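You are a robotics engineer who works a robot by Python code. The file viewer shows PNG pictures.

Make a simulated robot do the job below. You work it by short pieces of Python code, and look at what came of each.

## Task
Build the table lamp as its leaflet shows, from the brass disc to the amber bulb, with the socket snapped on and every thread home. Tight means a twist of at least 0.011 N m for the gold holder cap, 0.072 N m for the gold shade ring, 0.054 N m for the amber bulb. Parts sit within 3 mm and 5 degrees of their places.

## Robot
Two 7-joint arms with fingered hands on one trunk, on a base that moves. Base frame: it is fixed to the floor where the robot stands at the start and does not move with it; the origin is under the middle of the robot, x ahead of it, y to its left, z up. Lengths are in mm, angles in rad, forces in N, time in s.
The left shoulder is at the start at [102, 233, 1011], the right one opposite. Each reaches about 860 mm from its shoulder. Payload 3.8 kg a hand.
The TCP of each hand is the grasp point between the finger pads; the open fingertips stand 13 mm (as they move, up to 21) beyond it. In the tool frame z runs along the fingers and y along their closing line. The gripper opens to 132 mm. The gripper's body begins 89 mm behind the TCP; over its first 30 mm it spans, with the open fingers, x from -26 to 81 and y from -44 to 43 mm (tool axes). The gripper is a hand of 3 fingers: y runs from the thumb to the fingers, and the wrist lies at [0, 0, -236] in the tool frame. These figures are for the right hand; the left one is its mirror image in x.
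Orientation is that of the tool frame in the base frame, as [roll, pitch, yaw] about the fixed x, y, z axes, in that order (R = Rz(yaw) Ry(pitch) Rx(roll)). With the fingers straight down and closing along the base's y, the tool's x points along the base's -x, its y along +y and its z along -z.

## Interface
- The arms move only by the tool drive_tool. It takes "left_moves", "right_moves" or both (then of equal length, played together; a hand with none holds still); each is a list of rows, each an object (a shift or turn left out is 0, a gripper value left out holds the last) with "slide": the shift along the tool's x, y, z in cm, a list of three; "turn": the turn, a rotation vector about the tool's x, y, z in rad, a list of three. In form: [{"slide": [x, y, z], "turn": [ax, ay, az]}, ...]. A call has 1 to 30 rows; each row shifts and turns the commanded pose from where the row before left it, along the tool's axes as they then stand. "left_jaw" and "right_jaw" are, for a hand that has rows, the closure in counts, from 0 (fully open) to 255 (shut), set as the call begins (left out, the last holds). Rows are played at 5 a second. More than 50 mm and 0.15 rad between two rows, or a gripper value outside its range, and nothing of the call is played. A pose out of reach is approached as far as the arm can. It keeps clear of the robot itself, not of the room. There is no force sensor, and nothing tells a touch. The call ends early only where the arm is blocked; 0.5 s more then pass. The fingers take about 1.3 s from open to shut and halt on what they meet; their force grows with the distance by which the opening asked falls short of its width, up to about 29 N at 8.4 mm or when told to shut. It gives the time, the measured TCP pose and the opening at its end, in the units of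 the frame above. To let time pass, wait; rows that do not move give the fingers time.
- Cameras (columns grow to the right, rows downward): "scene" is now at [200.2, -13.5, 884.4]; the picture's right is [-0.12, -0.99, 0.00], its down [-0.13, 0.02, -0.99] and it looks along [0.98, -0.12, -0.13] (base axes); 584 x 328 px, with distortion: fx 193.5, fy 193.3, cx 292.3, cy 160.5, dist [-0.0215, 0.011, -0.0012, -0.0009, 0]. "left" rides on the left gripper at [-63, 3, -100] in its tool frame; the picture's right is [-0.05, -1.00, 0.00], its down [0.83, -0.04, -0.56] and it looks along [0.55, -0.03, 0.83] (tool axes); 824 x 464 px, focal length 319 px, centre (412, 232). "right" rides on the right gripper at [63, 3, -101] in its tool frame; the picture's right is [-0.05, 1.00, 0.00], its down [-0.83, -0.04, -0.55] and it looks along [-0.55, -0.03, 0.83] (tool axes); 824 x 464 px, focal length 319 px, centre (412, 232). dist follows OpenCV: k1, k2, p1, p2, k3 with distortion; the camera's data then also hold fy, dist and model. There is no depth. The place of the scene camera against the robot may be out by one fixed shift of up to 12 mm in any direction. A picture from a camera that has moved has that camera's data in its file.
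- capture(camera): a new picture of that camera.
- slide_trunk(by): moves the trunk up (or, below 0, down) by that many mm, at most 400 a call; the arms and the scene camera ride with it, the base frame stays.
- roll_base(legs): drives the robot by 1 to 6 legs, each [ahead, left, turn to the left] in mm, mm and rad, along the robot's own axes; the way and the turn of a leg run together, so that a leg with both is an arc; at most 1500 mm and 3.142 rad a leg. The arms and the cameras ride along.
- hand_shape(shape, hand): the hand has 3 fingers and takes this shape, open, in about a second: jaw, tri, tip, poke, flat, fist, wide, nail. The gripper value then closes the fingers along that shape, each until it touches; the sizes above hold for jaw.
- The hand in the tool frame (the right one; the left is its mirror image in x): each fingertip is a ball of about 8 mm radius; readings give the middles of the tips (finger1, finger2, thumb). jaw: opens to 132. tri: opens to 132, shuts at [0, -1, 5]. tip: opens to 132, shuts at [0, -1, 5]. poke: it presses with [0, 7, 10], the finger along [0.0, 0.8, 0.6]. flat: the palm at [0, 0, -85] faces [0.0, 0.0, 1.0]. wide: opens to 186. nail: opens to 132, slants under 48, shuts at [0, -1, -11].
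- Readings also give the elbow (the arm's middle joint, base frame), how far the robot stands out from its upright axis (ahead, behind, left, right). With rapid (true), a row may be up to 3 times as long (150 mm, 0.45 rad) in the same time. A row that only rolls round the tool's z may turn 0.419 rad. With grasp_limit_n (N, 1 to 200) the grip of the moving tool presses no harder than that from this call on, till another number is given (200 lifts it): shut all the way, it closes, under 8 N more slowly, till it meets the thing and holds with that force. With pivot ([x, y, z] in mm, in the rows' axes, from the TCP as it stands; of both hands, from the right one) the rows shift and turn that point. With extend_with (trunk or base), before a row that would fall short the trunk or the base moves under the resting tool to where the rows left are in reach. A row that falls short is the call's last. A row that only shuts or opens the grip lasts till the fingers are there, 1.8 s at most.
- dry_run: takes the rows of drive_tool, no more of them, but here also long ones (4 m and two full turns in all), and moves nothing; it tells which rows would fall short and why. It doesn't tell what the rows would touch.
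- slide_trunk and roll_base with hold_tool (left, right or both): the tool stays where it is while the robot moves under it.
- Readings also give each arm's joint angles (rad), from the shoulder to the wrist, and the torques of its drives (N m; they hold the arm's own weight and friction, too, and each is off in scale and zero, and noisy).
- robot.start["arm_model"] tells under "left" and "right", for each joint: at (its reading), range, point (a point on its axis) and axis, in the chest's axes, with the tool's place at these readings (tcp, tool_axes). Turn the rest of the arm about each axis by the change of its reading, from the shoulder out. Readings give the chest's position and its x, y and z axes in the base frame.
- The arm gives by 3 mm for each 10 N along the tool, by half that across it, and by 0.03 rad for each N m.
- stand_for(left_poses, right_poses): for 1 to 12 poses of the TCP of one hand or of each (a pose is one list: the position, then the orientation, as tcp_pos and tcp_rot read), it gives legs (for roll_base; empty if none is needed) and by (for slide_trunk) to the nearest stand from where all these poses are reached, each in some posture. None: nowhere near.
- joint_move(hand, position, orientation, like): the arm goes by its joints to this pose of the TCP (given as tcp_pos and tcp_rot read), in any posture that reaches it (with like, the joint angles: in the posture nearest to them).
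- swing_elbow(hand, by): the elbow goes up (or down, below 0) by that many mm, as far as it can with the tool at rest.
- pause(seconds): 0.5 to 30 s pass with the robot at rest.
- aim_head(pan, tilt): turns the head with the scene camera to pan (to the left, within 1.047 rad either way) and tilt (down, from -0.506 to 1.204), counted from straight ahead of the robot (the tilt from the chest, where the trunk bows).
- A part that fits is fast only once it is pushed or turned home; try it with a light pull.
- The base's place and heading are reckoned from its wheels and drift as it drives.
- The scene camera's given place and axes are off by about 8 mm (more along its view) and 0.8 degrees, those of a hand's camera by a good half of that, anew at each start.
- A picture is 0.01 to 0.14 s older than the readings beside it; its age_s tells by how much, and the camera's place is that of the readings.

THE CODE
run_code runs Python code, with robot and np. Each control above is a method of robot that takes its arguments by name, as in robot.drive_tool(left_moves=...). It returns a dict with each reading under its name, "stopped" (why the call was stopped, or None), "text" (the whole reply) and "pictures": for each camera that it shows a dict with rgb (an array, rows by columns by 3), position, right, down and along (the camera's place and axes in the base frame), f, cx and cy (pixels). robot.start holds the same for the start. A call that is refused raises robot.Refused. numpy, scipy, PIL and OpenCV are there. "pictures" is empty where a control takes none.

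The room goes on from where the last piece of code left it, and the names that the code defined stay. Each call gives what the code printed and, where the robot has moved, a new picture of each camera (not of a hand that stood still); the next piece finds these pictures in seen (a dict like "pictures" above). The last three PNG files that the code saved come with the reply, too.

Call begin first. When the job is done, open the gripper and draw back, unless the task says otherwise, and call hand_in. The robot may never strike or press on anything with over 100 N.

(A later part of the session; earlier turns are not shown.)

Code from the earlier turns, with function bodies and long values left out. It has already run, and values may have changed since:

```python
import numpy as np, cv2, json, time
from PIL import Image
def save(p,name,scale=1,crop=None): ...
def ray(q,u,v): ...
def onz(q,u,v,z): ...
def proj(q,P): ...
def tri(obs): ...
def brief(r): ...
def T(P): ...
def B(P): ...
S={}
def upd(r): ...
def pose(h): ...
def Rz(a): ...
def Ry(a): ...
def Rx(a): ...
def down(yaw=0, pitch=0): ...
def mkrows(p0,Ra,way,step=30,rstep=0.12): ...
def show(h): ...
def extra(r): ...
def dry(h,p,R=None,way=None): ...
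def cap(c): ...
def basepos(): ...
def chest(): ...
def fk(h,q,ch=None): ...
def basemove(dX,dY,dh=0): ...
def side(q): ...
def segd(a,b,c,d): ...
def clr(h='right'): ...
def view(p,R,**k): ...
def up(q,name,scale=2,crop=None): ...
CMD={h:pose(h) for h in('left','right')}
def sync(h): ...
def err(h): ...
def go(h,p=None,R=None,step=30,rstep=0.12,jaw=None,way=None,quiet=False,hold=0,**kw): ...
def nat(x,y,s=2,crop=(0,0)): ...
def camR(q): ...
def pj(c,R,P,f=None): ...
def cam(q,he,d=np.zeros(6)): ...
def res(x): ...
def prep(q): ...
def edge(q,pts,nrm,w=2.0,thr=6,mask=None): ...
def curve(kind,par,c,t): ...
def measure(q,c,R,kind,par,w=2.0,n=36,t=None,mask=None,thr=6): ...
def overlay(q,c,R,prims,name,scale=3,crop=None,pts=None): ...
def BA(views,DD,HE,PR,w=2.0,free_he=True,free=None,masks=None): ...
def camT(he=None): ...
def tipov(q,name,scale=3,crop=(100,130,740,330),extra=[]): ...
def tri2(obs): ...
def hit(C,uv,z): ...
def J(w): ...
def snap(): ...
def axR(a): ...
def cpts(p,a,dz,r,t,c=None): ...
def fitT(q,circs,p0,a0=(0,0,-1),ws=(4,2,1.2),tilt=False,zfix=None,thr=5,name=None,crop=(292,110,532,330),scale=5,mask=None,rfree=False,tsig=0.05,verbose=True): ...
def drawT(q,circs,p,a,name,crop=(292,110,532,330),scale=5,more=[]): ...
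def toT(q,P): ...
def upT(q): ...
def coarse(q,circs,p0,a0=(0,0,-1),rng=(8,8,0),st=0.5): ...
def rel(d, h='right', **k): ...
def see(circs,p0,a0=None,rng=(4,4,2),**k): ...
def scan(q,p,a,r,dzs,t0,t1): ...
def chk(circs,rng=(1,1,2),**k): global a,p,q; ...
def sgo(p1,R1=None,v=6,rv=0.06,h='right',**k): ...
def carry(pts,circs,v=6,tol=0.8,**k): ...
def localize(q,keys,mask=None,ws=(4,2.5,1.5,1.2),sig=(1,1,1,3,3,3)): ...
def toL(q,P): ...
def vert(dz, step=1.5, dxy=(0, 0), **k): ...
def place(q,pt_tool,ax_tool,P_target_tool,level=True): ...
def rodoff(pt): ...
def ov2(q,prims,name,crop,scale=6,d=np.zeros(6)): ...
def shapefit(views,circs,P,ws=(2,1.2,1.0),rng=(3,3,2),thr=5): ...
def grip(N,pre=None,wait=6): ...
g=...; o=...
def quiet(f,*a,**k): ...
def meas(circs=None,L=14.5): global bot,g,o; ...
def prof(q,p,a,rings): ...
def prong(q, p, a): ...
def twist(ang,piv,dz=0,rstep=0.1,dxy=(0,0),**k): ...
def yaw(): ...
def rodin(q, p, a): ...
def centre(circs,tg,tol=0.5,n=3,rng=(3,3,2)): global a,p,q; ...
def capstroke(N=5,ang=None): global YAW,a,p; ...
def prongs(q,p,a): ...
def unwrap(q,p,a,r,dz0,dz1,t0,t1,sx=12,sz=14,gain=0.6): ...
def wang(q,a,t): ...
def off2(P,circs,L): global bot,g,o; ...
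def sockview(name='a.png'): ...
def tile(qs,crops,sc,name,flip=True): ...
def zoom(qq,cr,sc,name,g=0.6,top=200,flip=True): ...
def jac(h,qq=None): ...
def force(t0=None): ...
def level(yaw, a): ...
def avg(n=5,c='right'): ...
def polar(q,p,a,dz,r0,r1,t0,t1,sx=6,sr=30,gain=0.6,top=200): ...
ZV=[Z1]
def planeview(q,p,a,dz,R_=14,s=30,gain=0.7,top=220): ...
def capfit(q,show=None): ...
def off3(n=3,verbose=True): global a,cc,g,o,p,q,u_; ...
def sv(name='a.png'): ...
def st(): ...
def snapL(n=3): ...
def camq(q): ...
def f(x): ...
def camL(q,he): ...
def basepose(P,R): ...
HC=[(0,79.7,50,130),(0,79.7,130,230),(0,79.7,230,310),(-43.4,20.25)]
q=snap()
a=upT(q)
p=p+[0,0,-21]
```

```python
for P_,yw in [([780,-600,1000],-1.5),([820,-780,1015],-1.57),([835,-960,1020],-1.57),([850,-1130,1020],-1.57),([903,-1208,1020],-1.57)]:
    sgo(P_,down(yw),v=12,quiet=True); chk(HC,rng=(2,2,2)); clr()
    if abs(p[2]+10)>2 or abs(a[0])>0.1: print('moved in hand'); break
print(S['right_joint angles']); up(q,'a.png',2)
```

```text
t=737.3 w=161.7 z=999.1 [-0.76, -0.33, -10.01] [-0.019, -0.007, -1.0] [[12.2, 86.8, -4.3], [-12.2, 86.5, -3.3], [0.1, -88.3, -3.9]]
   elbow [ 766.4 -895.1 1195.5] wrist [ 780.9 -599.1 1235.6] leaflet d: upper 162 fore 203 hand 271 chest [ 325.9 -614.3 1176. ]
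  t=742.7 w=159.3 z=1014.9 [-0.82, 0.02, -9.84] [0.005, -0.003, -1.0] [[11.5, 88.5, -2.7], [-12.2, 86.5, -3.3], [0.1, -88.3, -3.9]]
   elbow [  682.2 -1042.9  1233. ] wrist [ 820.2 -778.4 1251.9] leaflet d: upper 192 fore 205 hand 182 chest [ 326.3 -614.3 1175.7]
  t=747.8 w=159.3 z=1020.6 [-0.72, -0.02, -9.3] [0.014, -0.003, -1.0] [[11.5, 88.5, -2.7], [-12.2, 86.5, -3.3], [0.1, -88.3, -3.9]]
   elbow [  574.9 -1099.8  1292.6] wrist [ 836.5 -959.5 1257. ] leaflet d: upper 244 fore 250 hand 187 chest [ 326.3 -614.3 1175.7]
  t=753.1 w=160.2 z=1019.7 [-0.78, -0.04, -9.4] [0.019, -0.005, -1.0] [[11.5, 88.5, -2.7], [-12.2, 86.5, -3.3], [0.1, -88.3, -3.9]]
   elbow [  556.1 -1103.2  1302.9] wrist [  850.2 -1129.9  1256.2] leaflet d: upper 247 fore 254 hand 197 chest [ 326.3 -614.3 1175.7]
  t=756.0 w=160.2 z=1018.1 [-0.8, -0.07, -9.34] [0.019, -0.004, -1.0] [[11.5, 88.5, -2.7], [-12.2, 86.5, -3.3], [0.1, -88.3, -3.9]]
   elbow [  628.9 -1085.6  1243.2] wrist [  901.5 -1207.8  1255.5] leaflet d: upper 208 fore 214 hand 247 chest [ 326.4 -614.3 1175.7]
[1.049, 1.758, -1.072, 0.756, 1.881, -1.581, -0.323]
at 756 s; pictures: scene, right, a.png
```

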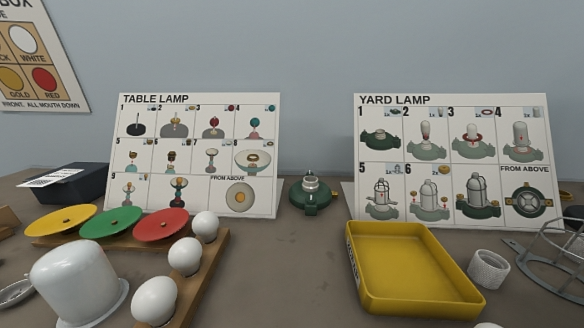

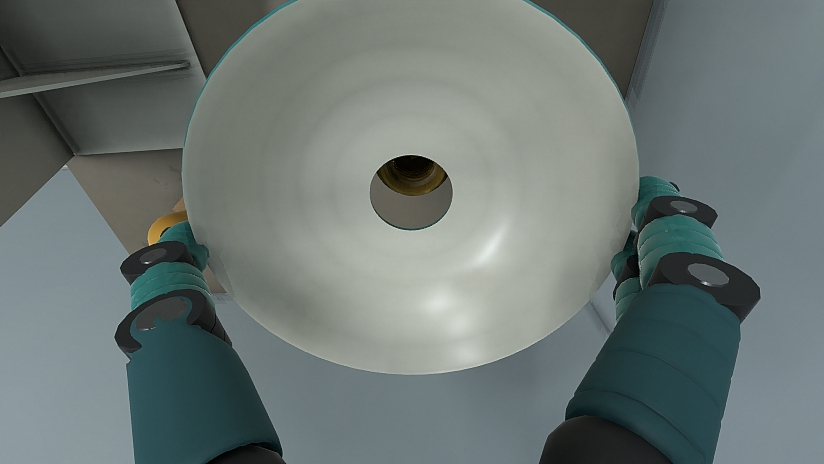

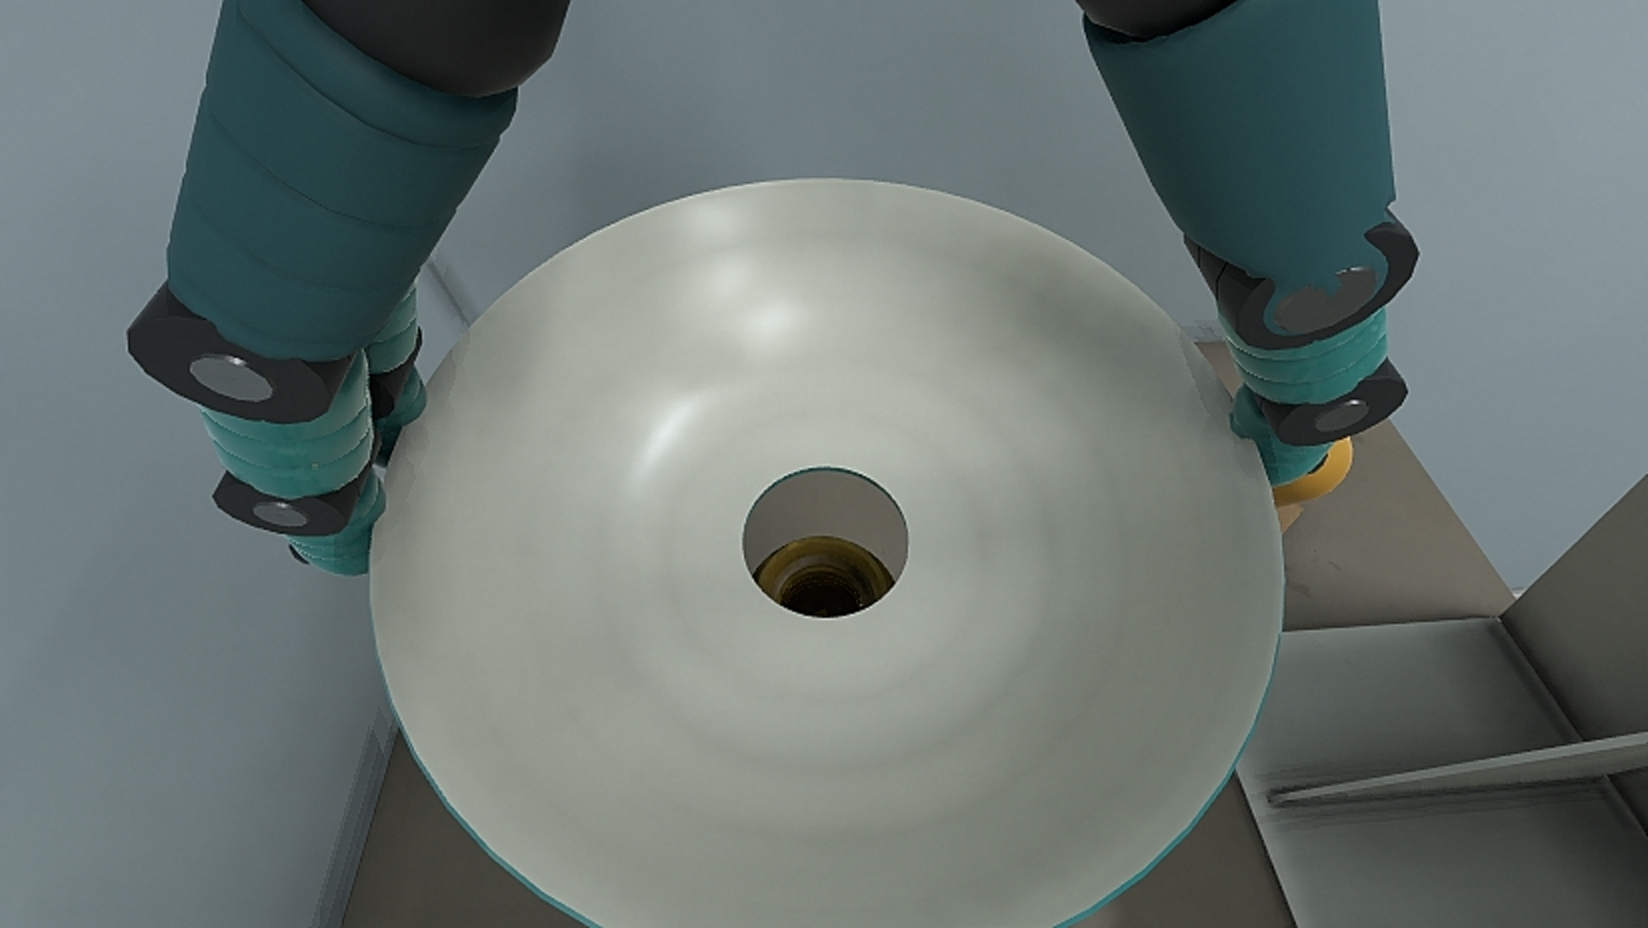

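```python
sgo([904,-1208,997],v=4)
SK=np.array([904.1,-1208,953.5])
def off4(verbose=True,rng=(3,3,0.01),arc=(100,260)):
    global q,p,a,o,g,sk,hole
    q=avg(3); p=coarse(q,HC,p,a,(1,1,1)); p,a=fitT(q,HC,p,a,ws=(2,1.2),tilt=True,verbose=False); hole=p-43.4*a; u=upT(q)
    s0=toT(q,SK); cs=[(0,16.7,*arc),(0,18.5,*arc)]
    s1=coarse(q,cs,s0,u,rng); sk,_=fitT(q,cs,s1,u,ws=(1.2,1.0),zfix=s0[2],thr=3,verbose=False)
    d=sk-hole; o=d-u*(d@u); g=-d@u
    print('  t=%.1f off'%S['time_s'],np.round(o[:2],2).tolist(),'hole above socket top %.1f'%g,'socket w',q['tp']+q['tR']@sk,'p',np.round(p,2).tolist(),'tilt',np.round((a-u)[:2],3).tolist(),'w',S['right_grip_width'],'dz %.1f'%(pose('right')[0][2]-CMD['right'][0][2]))
def sv4(name='a.png'):
    q2=dict(q); q2['rgb']=np.clip(q['rgb']*1.6,0,255).astype(np.uint8)
    drawT(q2,[(-43.4,20.25)],p,a,name,(352,220,472,330),8,more=[([(0,16.7),(0,18.5)],sk,upT(q))])
off4(); sv4()
```

```text
right t=758.5 p [  904.3 -1206.3   996.3] err [ 0.3  1.7 -0.7] rerr(mrad) [-3.   2.6 -3.6] w 160.2 q [1.065, 1.737, -1.178, 0.761, 1.937, -1.515, -0.325]
  t=758.5 off [1.55, -1.86] hole above socket top 8.7 socket w [  902.4 -1206.5   953.5] p [-0.78, -0.06, -9.28] tilt [0.023, -0.001] w 160.2 dz -0.7
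at 759 s; pictures: scene, right, a.png
```

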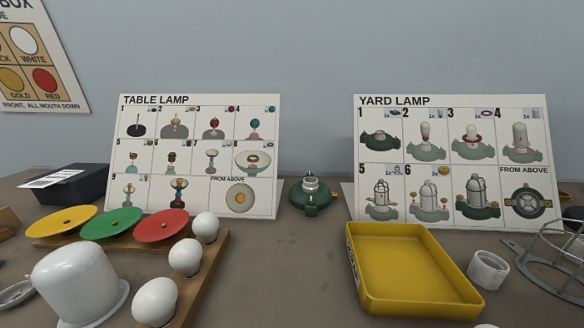

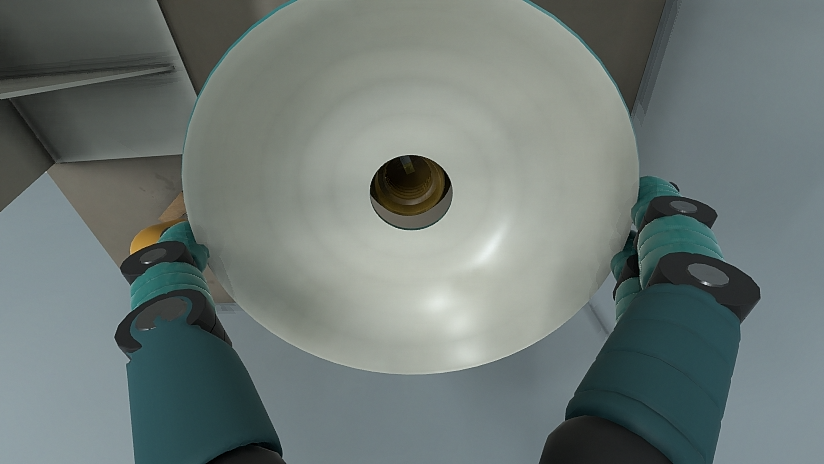

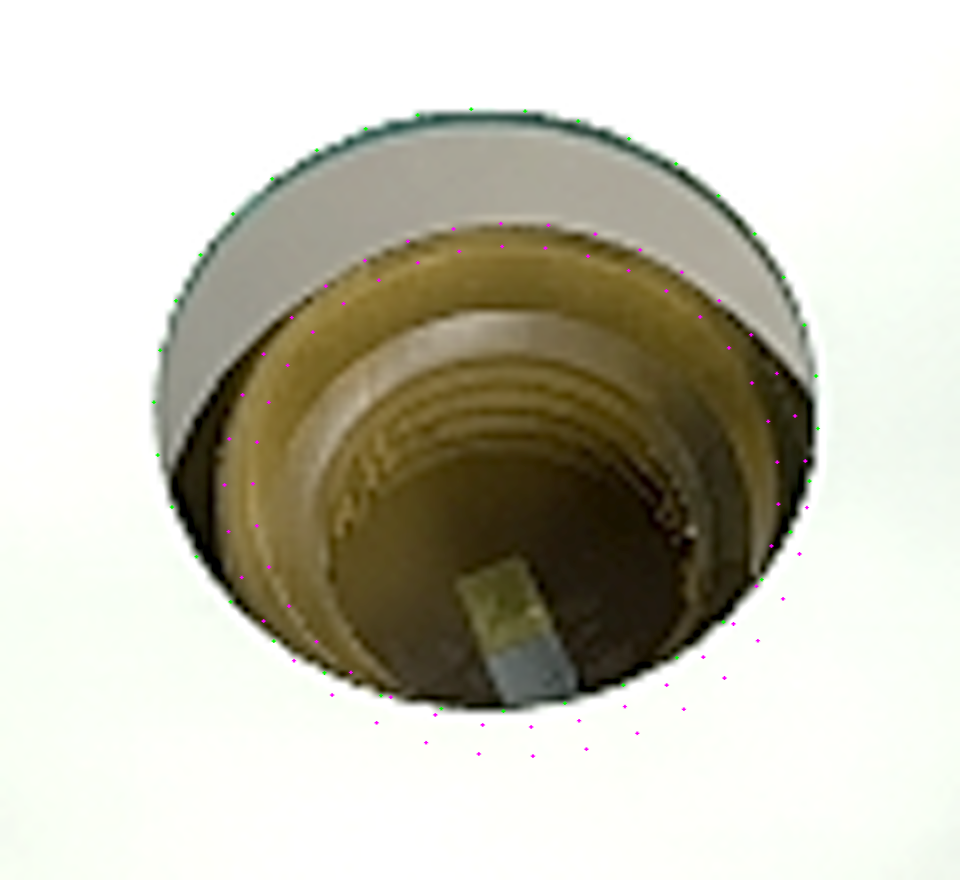

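```python
def off4(arc=(80,280),s0=None,zfree=True):
    global q,p,a,o,g,sk,hole,SK
    q=avg(3); p=coarse(q,HC,p,a,(1,1,1)); p,a=fitT(q,HC,p,a,ws=(2,1.2),tilt=True,verbose=False); hole=p-43.4*a; u=upT(q)
    s0=toT(q,SK) if s0 is None else s0; cs=[(0,18.4,*arc)]
    sk,_=fitT(q,cs,s0,u,ws=(2,1.2,1.0),zfix=None if zfree else s0[2],thr=3,verbose=True); SK=q['tp']+q['tR']@sk
    d=sk-hole; o=d-u*(d@u); g=-d@u
    print('  t=%.1f off'%S['time_s'],np.round(o[:2],2).tolist(),'hole above socket top %.1f'%g,'socket w',SK,'p',np.round(p,2).tolist(),'tilt',np.round((a-u)[:2],3).tolist(),'w',S['right_grip_width'],'dz %.1f'%(pose('right')[0][2]-CMD['right'][0][2]))
def sv4(name='a.png'):
    q2=dict(q); q2['rgb']=np.clip(q['rgb']*1.3,0,255).astype(np.uint8)
    drawT(q2,[(-43.4,20.25)],p,a,name,(352,220,472,330),8,more=[([(0,16.7),(0,18.4)],sk,upT(q))])
off4(s0=sk+[-1.5,1.2,3]); sv4()
```

```text
fit p [-3.4, -0.85, 48.38] axis [-0.003, -0.003, -1.0] r  [(0, 29, 0.43)]
  t=758.5 off [-1.81, -0.99] hole above socket top 14.3 socket w [  903.3 -1209.9   947.9] p [-0.78, -0.06, -9.29] tilt [0.023, -0.001] w 160.2 dz -0.7
at 759 s; pictures: a.png
```

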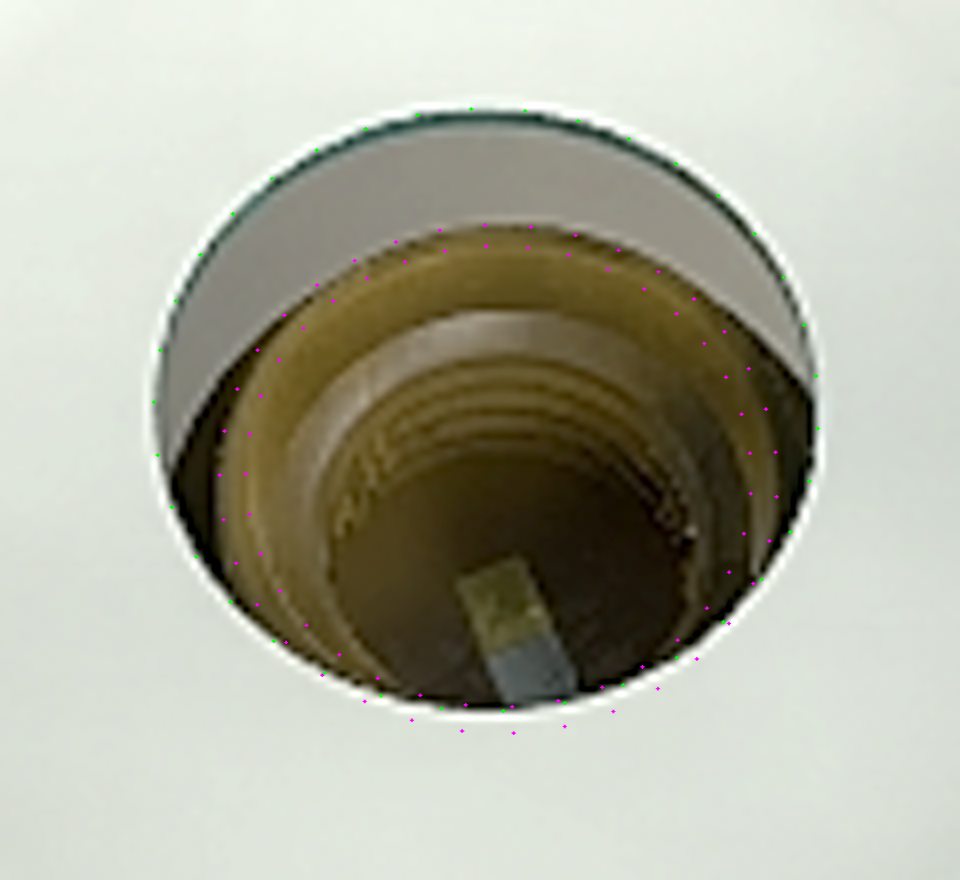

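```python
c0,_=camT(); rays=[(q['tp']+q['tR']@c0,SK.copy())]
for i in range(2):
    twist(0.78,[hole[0],hole[1],0],rstep=0.07,quiet=True,hold=1); 
    q=snap(); s0=coarse(q,[(0,18.4,80,280)],toT(q,SK),upT(q),(3,3,0.01)); off4(s0=s0); rays.append((q['tp']+q['tR']@c0,SK.copy())); sv4('ab'[i]+'.png')
A=np.zeros((3,3)); b=np.zeros(3)
for c_,s_ in rays:
    d=(s_-c_)/np.linalg.norm(s_-c_); M=np.eye(3)-np.outer(d,d); A+=M; b+=M@c_
SKX=np.linalg.solve(A,b); print(SKX,[np.round(np.linalg.norm(np.cross((s_-c_)/np.linalg.norm(s_-c_),SKX-c_)),2) for c_,s_ in rays])
```

```text
fit p [-1.27, -1.92, 47.17] axis [-0.003, -0.002, -1.0] r  [(0, 22, 0.47)]
  t=761.6 off [0.36, -2.02] hole above socket top 13.0 socket w [  902.5 -1209.6   949.2] p [-0.84, -0.1, -9.26] tilt [0.022, -0.003] w 160.2 dz -0.6
  fit p [0.52, -0.15, 46.99] axis [0.001, -0.003, -1.0] r  [(0, 20, 0.36)]
  t=764.6 off [1.66, -0.05] hole above socket top 13.0 socket w [  902.3 -1207.9   949.8] p [-0.85, -0.28, -9.41] tilt [0.005, -0.001] w 161.8 dz -0.2
[  902.6 -1208.7   949.9] [np.float64(0.75), np.float64(0.74), np.float64(0.9)]
at 765 s; pictures: scene, right, a.png, b.png
```

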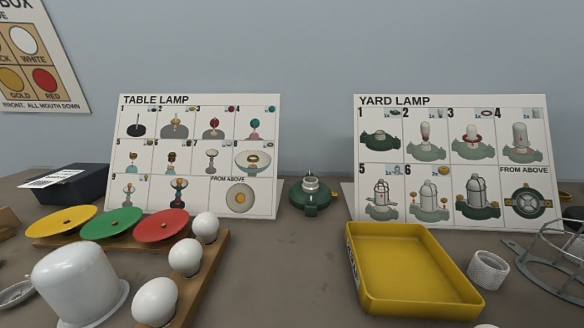

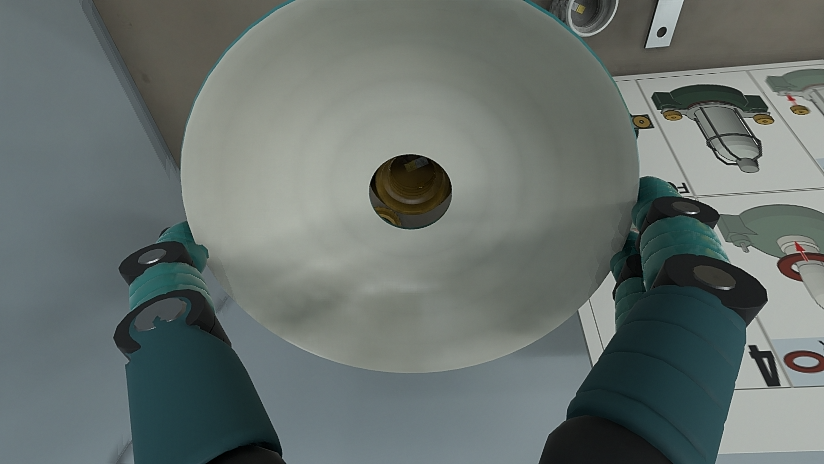

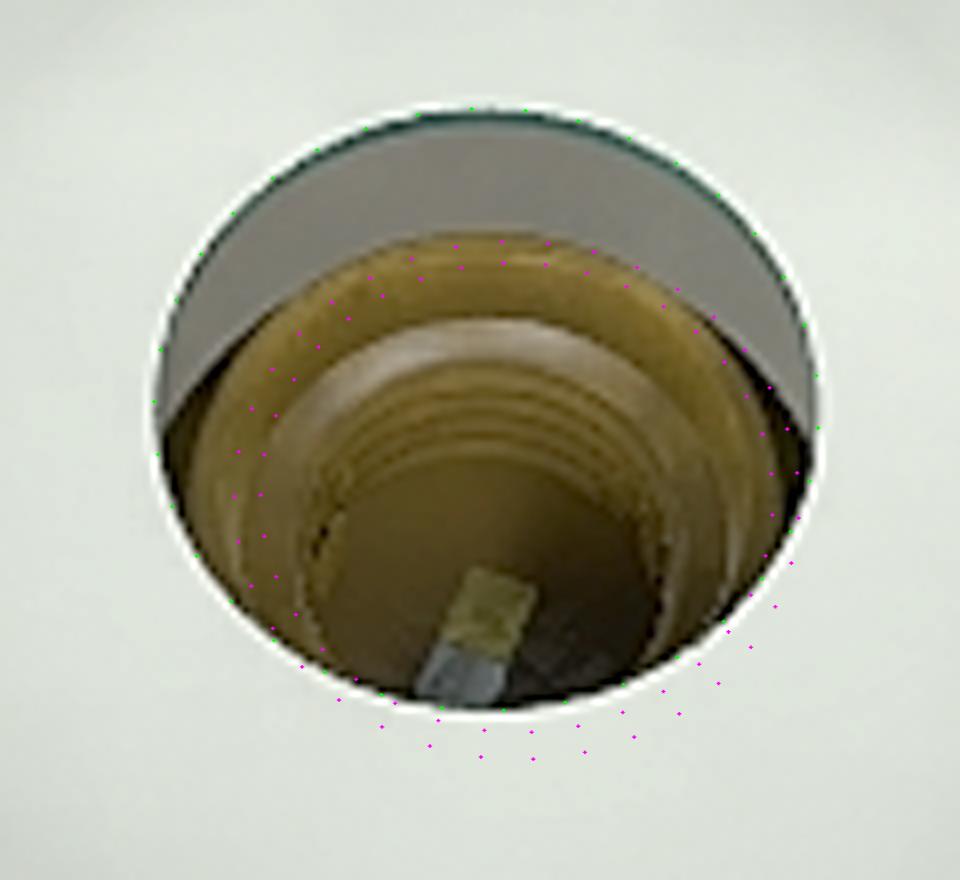

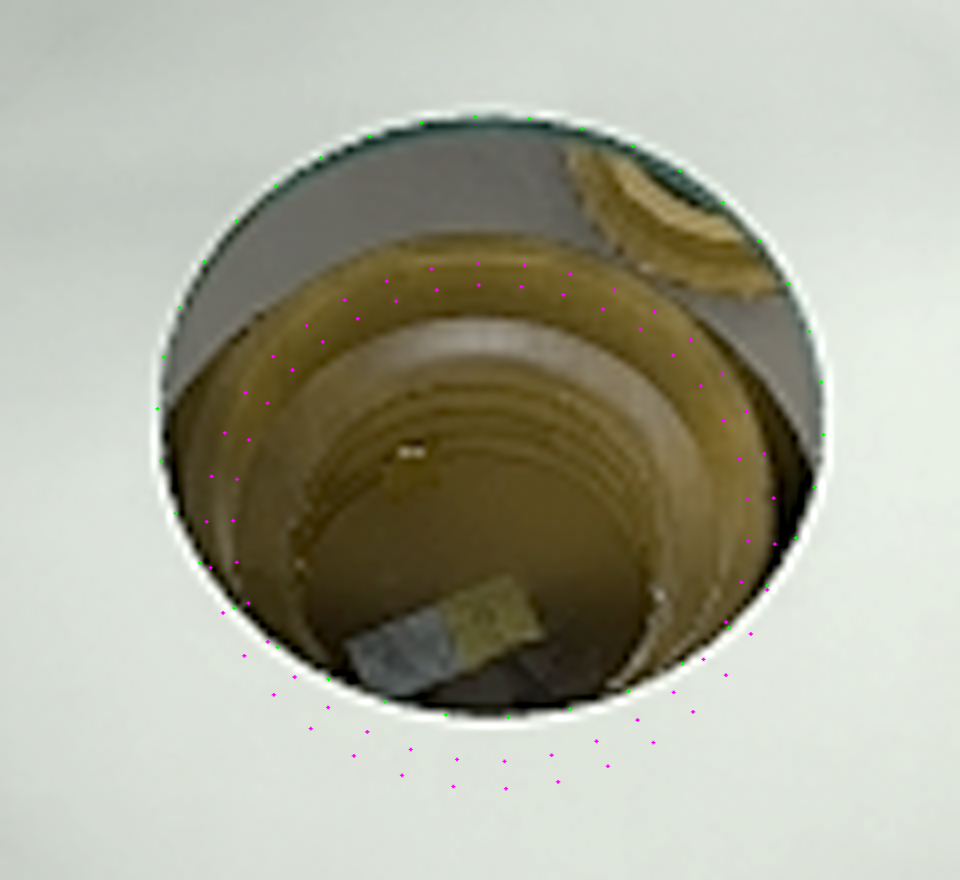

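```python
v=ZV[2]; pp,aa=v['fit']; pp=c0+(pp-c0)*1.006
ims=[unwrap(v,pp,aa,16.7,-20,4,90,270,sx=7,sz=14,gain=0.5),unwrap(v,pp,aa,13.4,-24,0,90,270,sx=7,sz=14,gain=0.5)]
Image.fromarray(np.vstack(ims)).save('a.png')
```

```text
at 765 s; pictures: a.png
```

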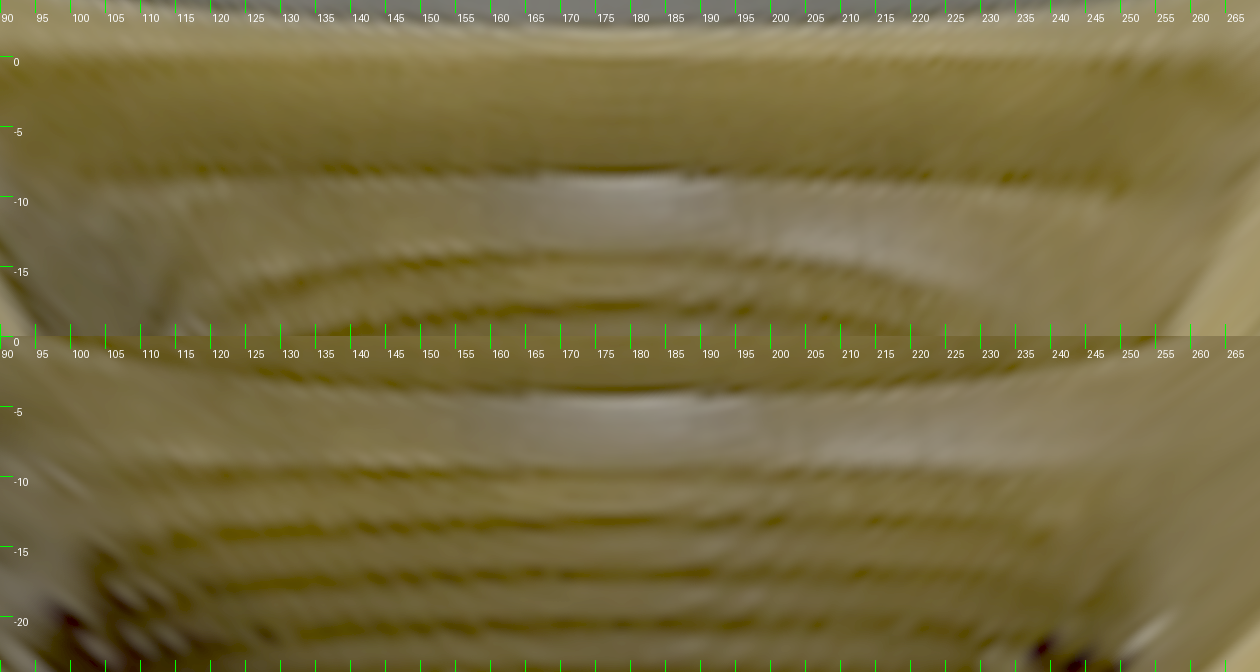

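```python
SI=[(-7.6,16.2,110,250),(-9.3,13.4,120,240),(0,18.4,150,210)]
SK=np.array([903.3,-1208,953.5])
def off4(rng=(4,4,0.01)):
    global q,p,a,o,g,sk,hole,skw
    q=avg(3); p=coarse(q,HC,p,a,(1,1,1)); p,a=fitT(q,HC,p,a,ws=(2,1.2),tilt=True,verbose=False); hole=p-43.4*a; u=upT(q)
    s0=toT(q,SK); s1=coarse(q,SI,s0,u,rng)
    sk,_=fitT(q,SI,s1,u,ws=(1.5,1.0),zfix=s0[2],thr=3,verbose=False); skw=q['tp']+q['tR']@sk
    d=sk-hole; o=d-u*(d@u); g=-d@u
    print('  t=%.1f off'%S['time_s'],np.round(o[:2],2).tolist(),'hole above socket top %.1f'%g,'socket w',skw,'p',np.round(p,2).tolist(),'tilt',np.round((a-u)[:2],3).tolist(),'w',S['right_grip_width'],'dz %.1f'%(pose('right')[0][2]-CMD['right'][0][2]))
def sv4(name='a.png'):
    q2=dict(q); q2['rgb']=np.clip(q['rgb']*1.3,0,255).astype(np.uint8)
    drawT(q2,[(-43.4,20.25)],p,a,name,(352,220,472,330),8,more=[(SI+[(0,19.3)],sk,upT(q))])
off4(); sv4('a.png'); rays=[(q['tp']+q['tR']@c0,skw.copy())]
for i in range(2):
    twist(-0.78,[hole[0],hole[1],0],rstep=0.07,quiet=True,hold=1); off4(); rays.append((q['tp']+q['tR']@c0,skw.copy())); sv4('bc'[i]+'.png')
def isect(rays):
    A=np.zeros((3,3)); b=np.zeros(3)
    for c_,s_ in rays:
        d=(s_-c_)/np.linalg.norm(s_-c_); M=np.eye(3)-np.outer(d,d); A+=M; b+=M@c_
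    X=np.linalg.solve(A,b); print(X,[float(np.round(np.linalg.norm(np.cross((s_-c_)/np.linalg.norm(s_-c_),X-c_)),2)) for c_,s_ in rays]); return X
SKX=isect(rays)
```

```text
t=764.6 off [1.28, 0.77] hole above socket top 9.3 socket w [  902.7 -1207.1   953.5] p [-0.84, -0.27, -9.4] tilt [0.005, -0.0] w 161.8 dz -0.2
  t=767.3 off [1.24, 0.6] hole above socket top 8.6 socket w [  902.7 -1206.7   953.5] p [-0.87, -0.3, -9.45] tilt [0.005, 0.002] w 161.9 dz -1.0
  t=770.2 off [0.44, -1.26] hole above socket top 8.8 socket w [  902.1 -1206.7   953.5] p [-0.91, -0.28, -9.26] tilt [-0.005, 0.001] w 161.3 dz -0.6
[  902.4 -1206.7   953.9] [0.33, 0.27, 0.37]
at 770 s; pictures: scene, right, a.png, b.png, c.png
```

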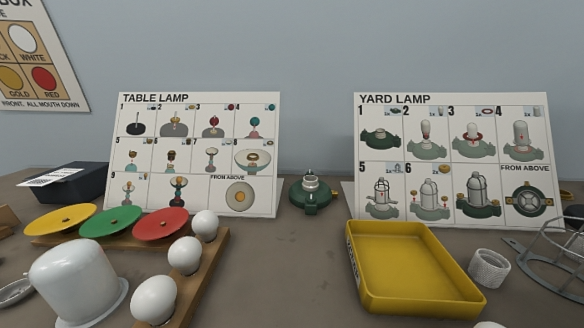

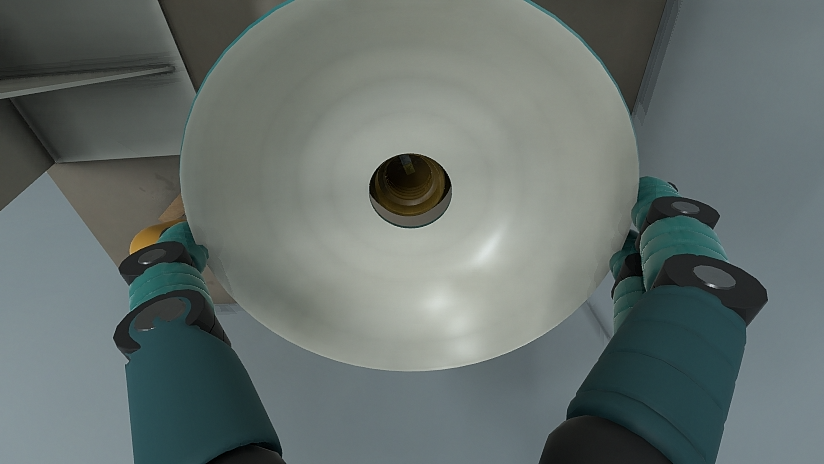

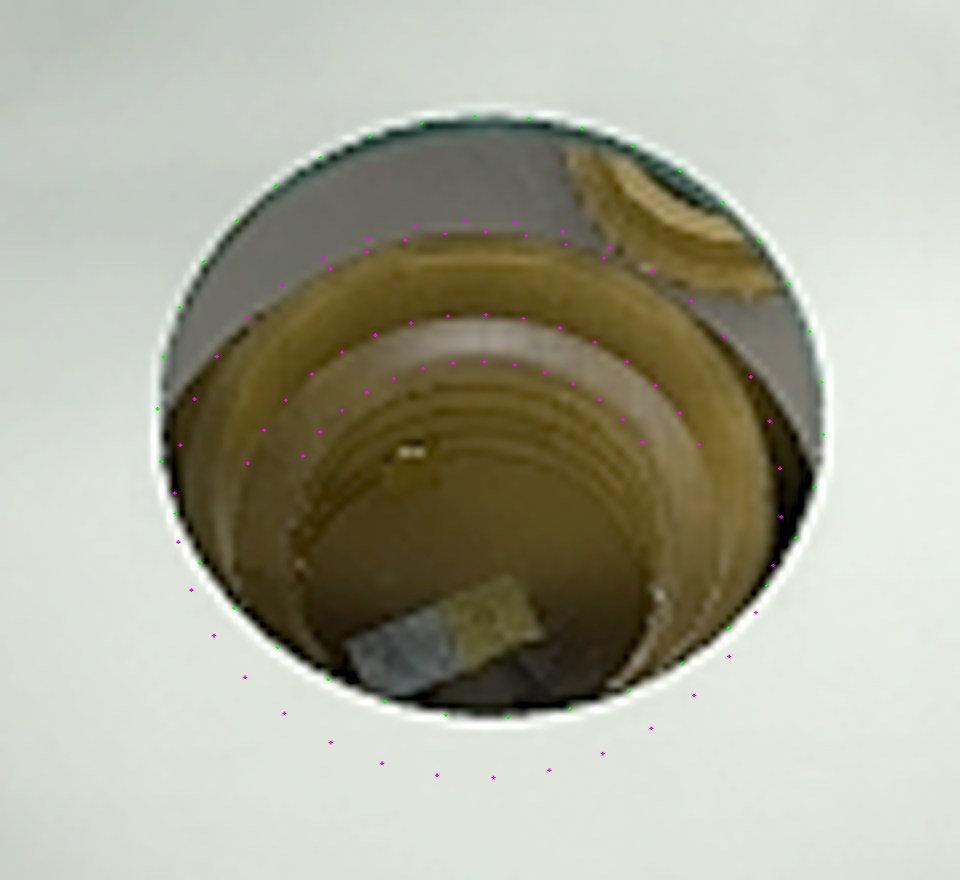

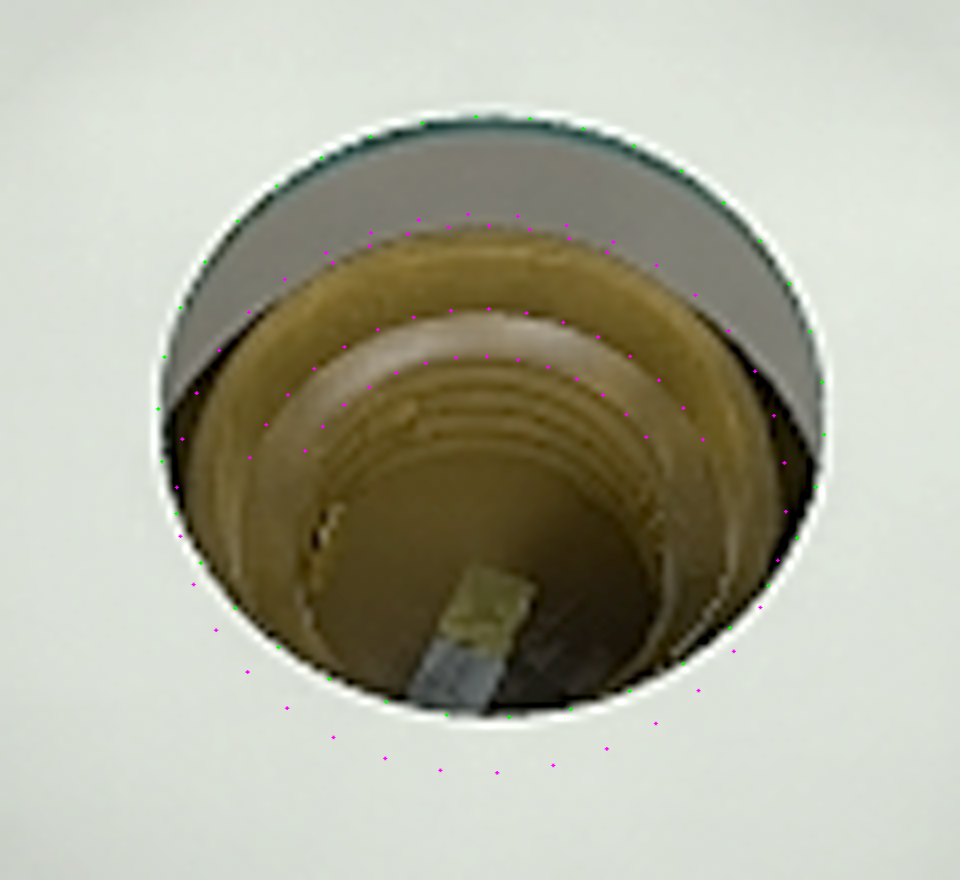

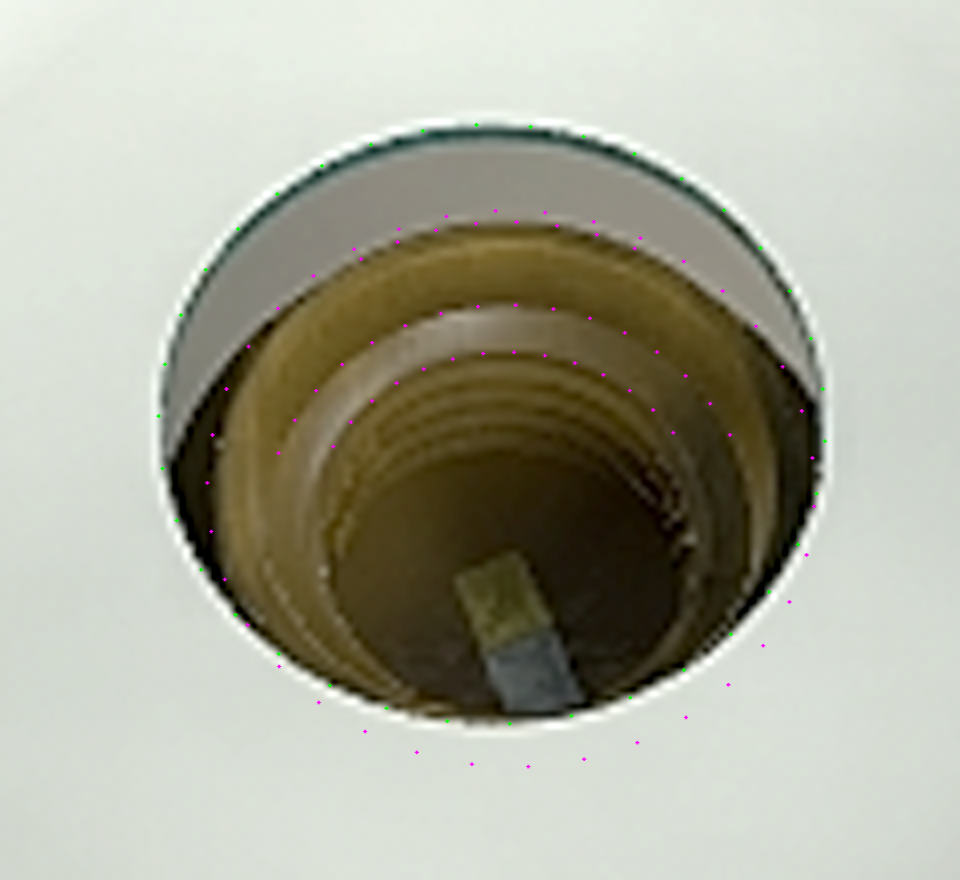

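```python
SK=np.array([902.4,-1206.7,953.7])
for i in range(7):
    vert(-2.0 if g>5 else -1.5,dxy=np.clip(o[:2]*0.7,-1,1),quiet=True,hold=1); off4(rng=(1.5,1.5,0.01))
    if p[2]<-11 or abs(a[0])>0.05: break
sv4()
```

```text
t=770.9 off [2.16, -0.23] hole above socket top 6.5 socket w [  902.2 -1207.8   953.7] p [-0.84, -0.09, -8.89] tilt [0.027, 0.002] w 158.9 dz -0.3
  t=771.7 off [1.05, -0.12] hole above socket top 3.7 socket w [  902.  -1206.7   953.7] p [-0.87, 0.02, -8.79] tilt [0.029, 0.004] w 158.9 dz -1.0
  t=772.4 off [0.0, 0.03] hole above socket top 1.5 socket w [  902.4 -1206.9   953.7] p [-0.85, 0.08, -8.8] tilt [0.028, 0.003] w 158.9 dz -1.7
  t=773.1 off [-0.39, -0.66] hole above socket top 1.7 socket w [  901.2 -1208.4   953.7] p [-0.89, 0.04, -8.8] tilt [0.028, 0.004] w 158.9 dz 0.0
  t=774.1 off [-0.7, 0.1] hole above socket top 0.6 socket w [  902.6 -1207.7   953.7] p [-0.88, 0.01, -8.79] tilt [0.028, 0.004] w 158.9 dz 0.4
  t=774.8 off [0.74, -0.14] hole above socket top -2.4 socket w [  902.  -1206.5   953.7] p [-0.86, -0.02, -8.77] tilt [0.029, 0.003] w 158.9 dz -1.1
  t=775.5 off [-0.06, 0.96] hole above socket top -4.0 socket w [  903.  -1206.8   953.7] p [-0.95, 0.04, -8.81] tilt [0.032, 0.004] w 158.9 dz -1.2
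at 776 s; pictures: scene, right, a.png
```

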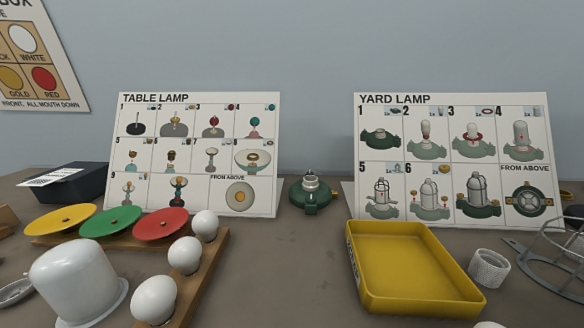

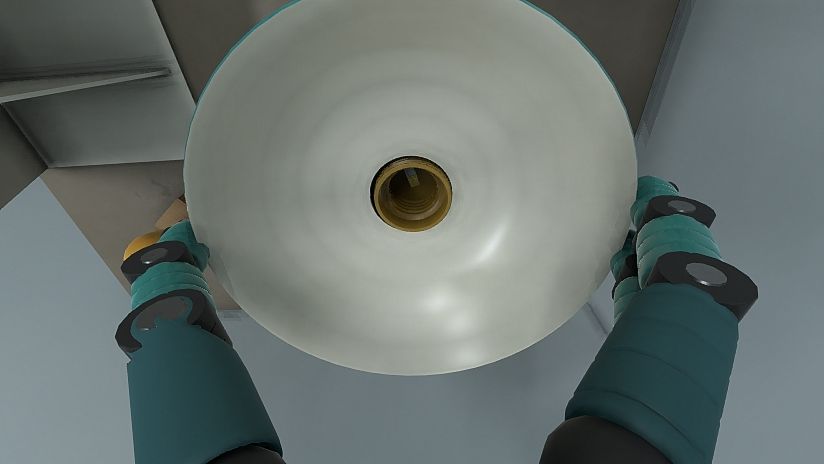

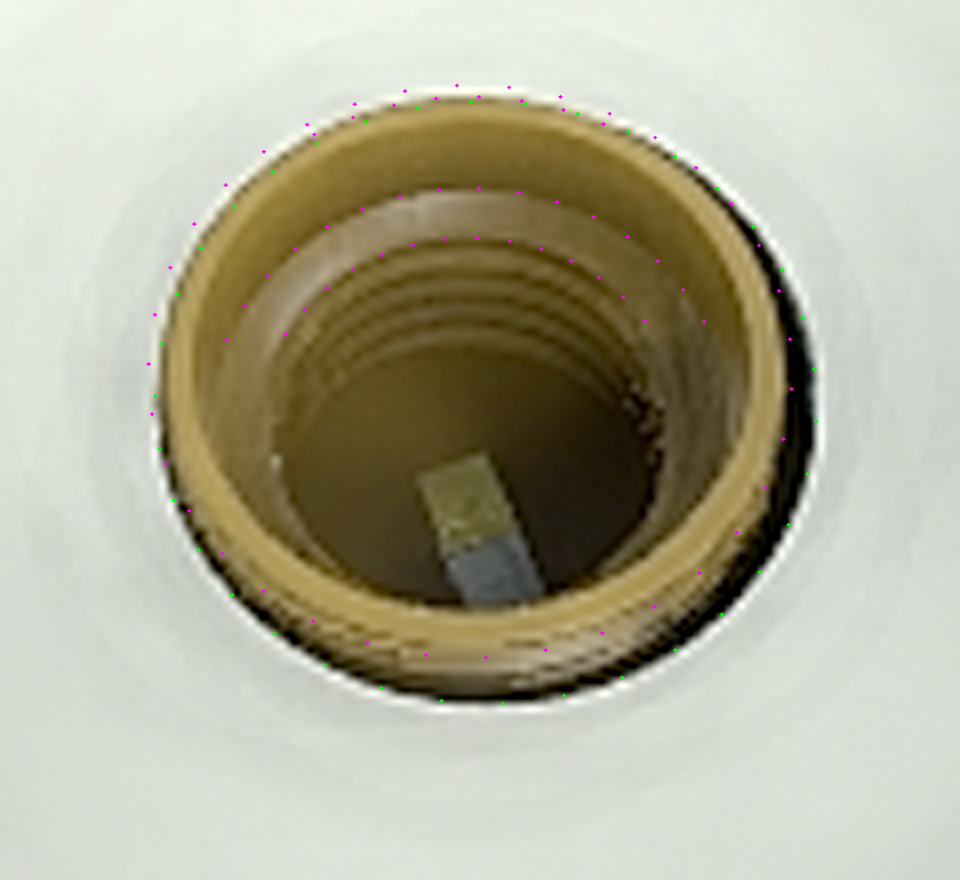

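```python
HC=[(0,79.7,50,130),(0,79.7,130,230),(0,79.7,230,310),(-43.4,20.25,-80,80)]
for i in range(7):
    vert(-1.5,dxy=np.clip(o[:2]*0.4,-0.5,0.5),quiet=True,hold=1); off4(rng=(1.5,1.5,0.01))
    if p[2]<-10.5 or abs(a[0])>0.06 or pose('right')[0][2]-CMD['right'][0][2]>1.8: break
sv4()
```

```text
t=776.2 off [-0.14, 0.81] hole above socket top -5.3 socket w [  902.3 -1208.    953.7] p [-0.92, 0.04, -8.77] tilt [0.029, 0.004] w 158.9 dz -1.0
  t=776.9 off [1.11, -0.44] hole above socket top -7.3 socket w [  903.5 -1206.7   953.7] p [-0.86, -0.09, -8.77] tilt [0.03, 0.002] w 158.9 dz -1.5
  t=777.9 off [0.38, 0.44] hole above socket top -7.8 socket w [  902.5 -1207.1   953.7] p [-0.91, -0.0, -8.76] tilt [0.03, 0.003] w 158.9 dz -0.5
  t=778.6 off [-0.13, -0.04] hole above socket top -9.6 socket w [  903.5 -1207.5   953.7] p [-0.89, 0.11, -8.63] tilt [0.033, 0.004] w 158.2 dz -0.7
  t=779.4 off [-0.28, -0.13] hole above socket top -10.1 socket w [  902.1 -1207.9   953.7] p [-0.83, 0.19, -8.65] tilt [0.025, 0.006] w 158.2 dz 0.3
  t=780.3 off [0.19, 0.3] hole above socket top -11.6 socket w [  901.5 -1206.2   953.7] p [-0.96, 0.36, -8.94] tilt [0.004, 0.002] w 158.2 dz 0.1
  t=781.0 off [0.15, 0.27] hole above socket top -11.6 socket w [  901.5 -1206.6   953.7] p [-0.93, 0.14, -9.35] tilt [0.004, 0.002] w 158.8 dz 1.2
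at 781 s; pictures: scene, right, a.png
```

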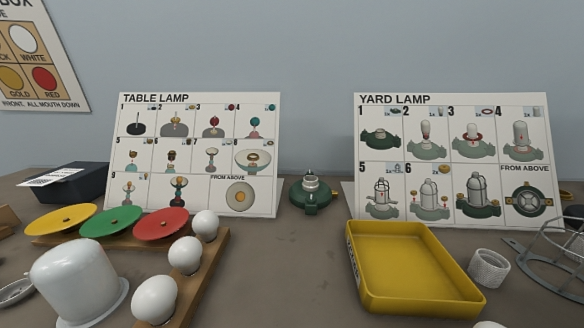

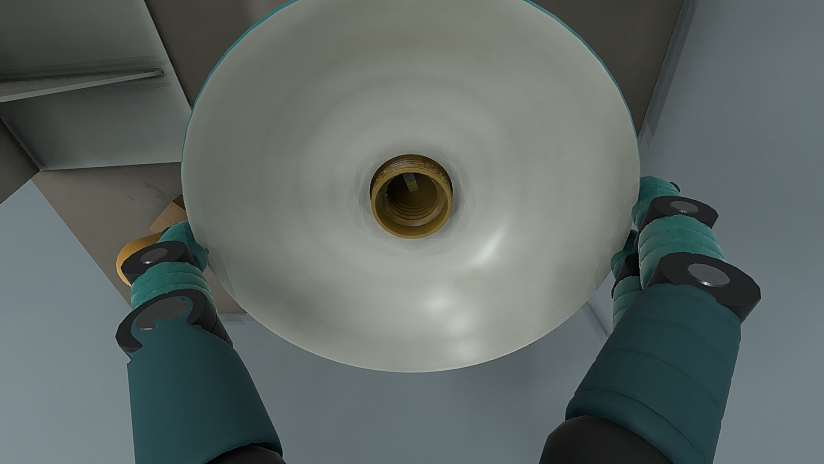

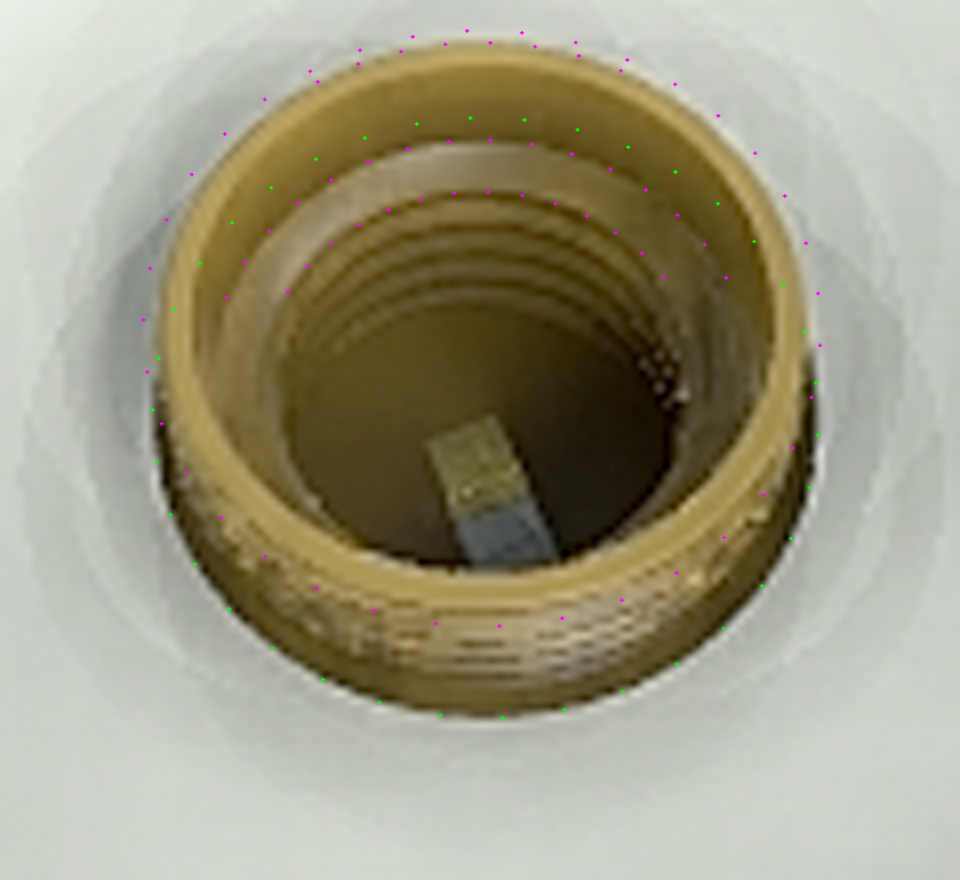

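```python
go('right',jaw=25,quiet=True,hold=3); off4(rng=(1.5,1.5,0.01))
go('right',jaw=0,grasp_limit_n=200,quiet=True,hold=4); off4(rng=(1.5,1.5,0.01)); print(S['right_fingertips'])
vert(25,step=5,quiet=True); p=p+[0,0,25]; off4(rng=(2,2,0.01)); sv4(); print('shade rim centre',q['tp']+q['tR']@p)
vert(50,step=10,quiet=True)
```

```text
t=782.6 off [0.51, 0.34] hole above socket top -12.4 socket w [  902.3 -1207.2   953.7] p [-2.55, -0.77, -11.42] tilt [-0.005, -0.006] w 168.3 dz -1.7
  t=784.2 off [0.3, 0.32] hole above socket top -11.6 socket w [  902.3 -1207.    953.7] p [-2.08, -0.43, -12.31] tilt [0.001, 0.002] w 186.0 dz -1.8
[[11.9, 101.7, -11.3], [-12.0, 101.7, -13.5], [-0.3, -101.8, -16.8]]
  t=785.7 off [-0.49, 0.25] hole above socket top -10.9 socket w [  902.8 -1206.5   953.7] p [-1.93, 0.95, 12.08] tilt [-0.002, 0.001] w 186.0 dz -1.7
shade rim centre [  902.6 -1206.1   986.2]
at 787 s; pictures: scene, right, a.png
```

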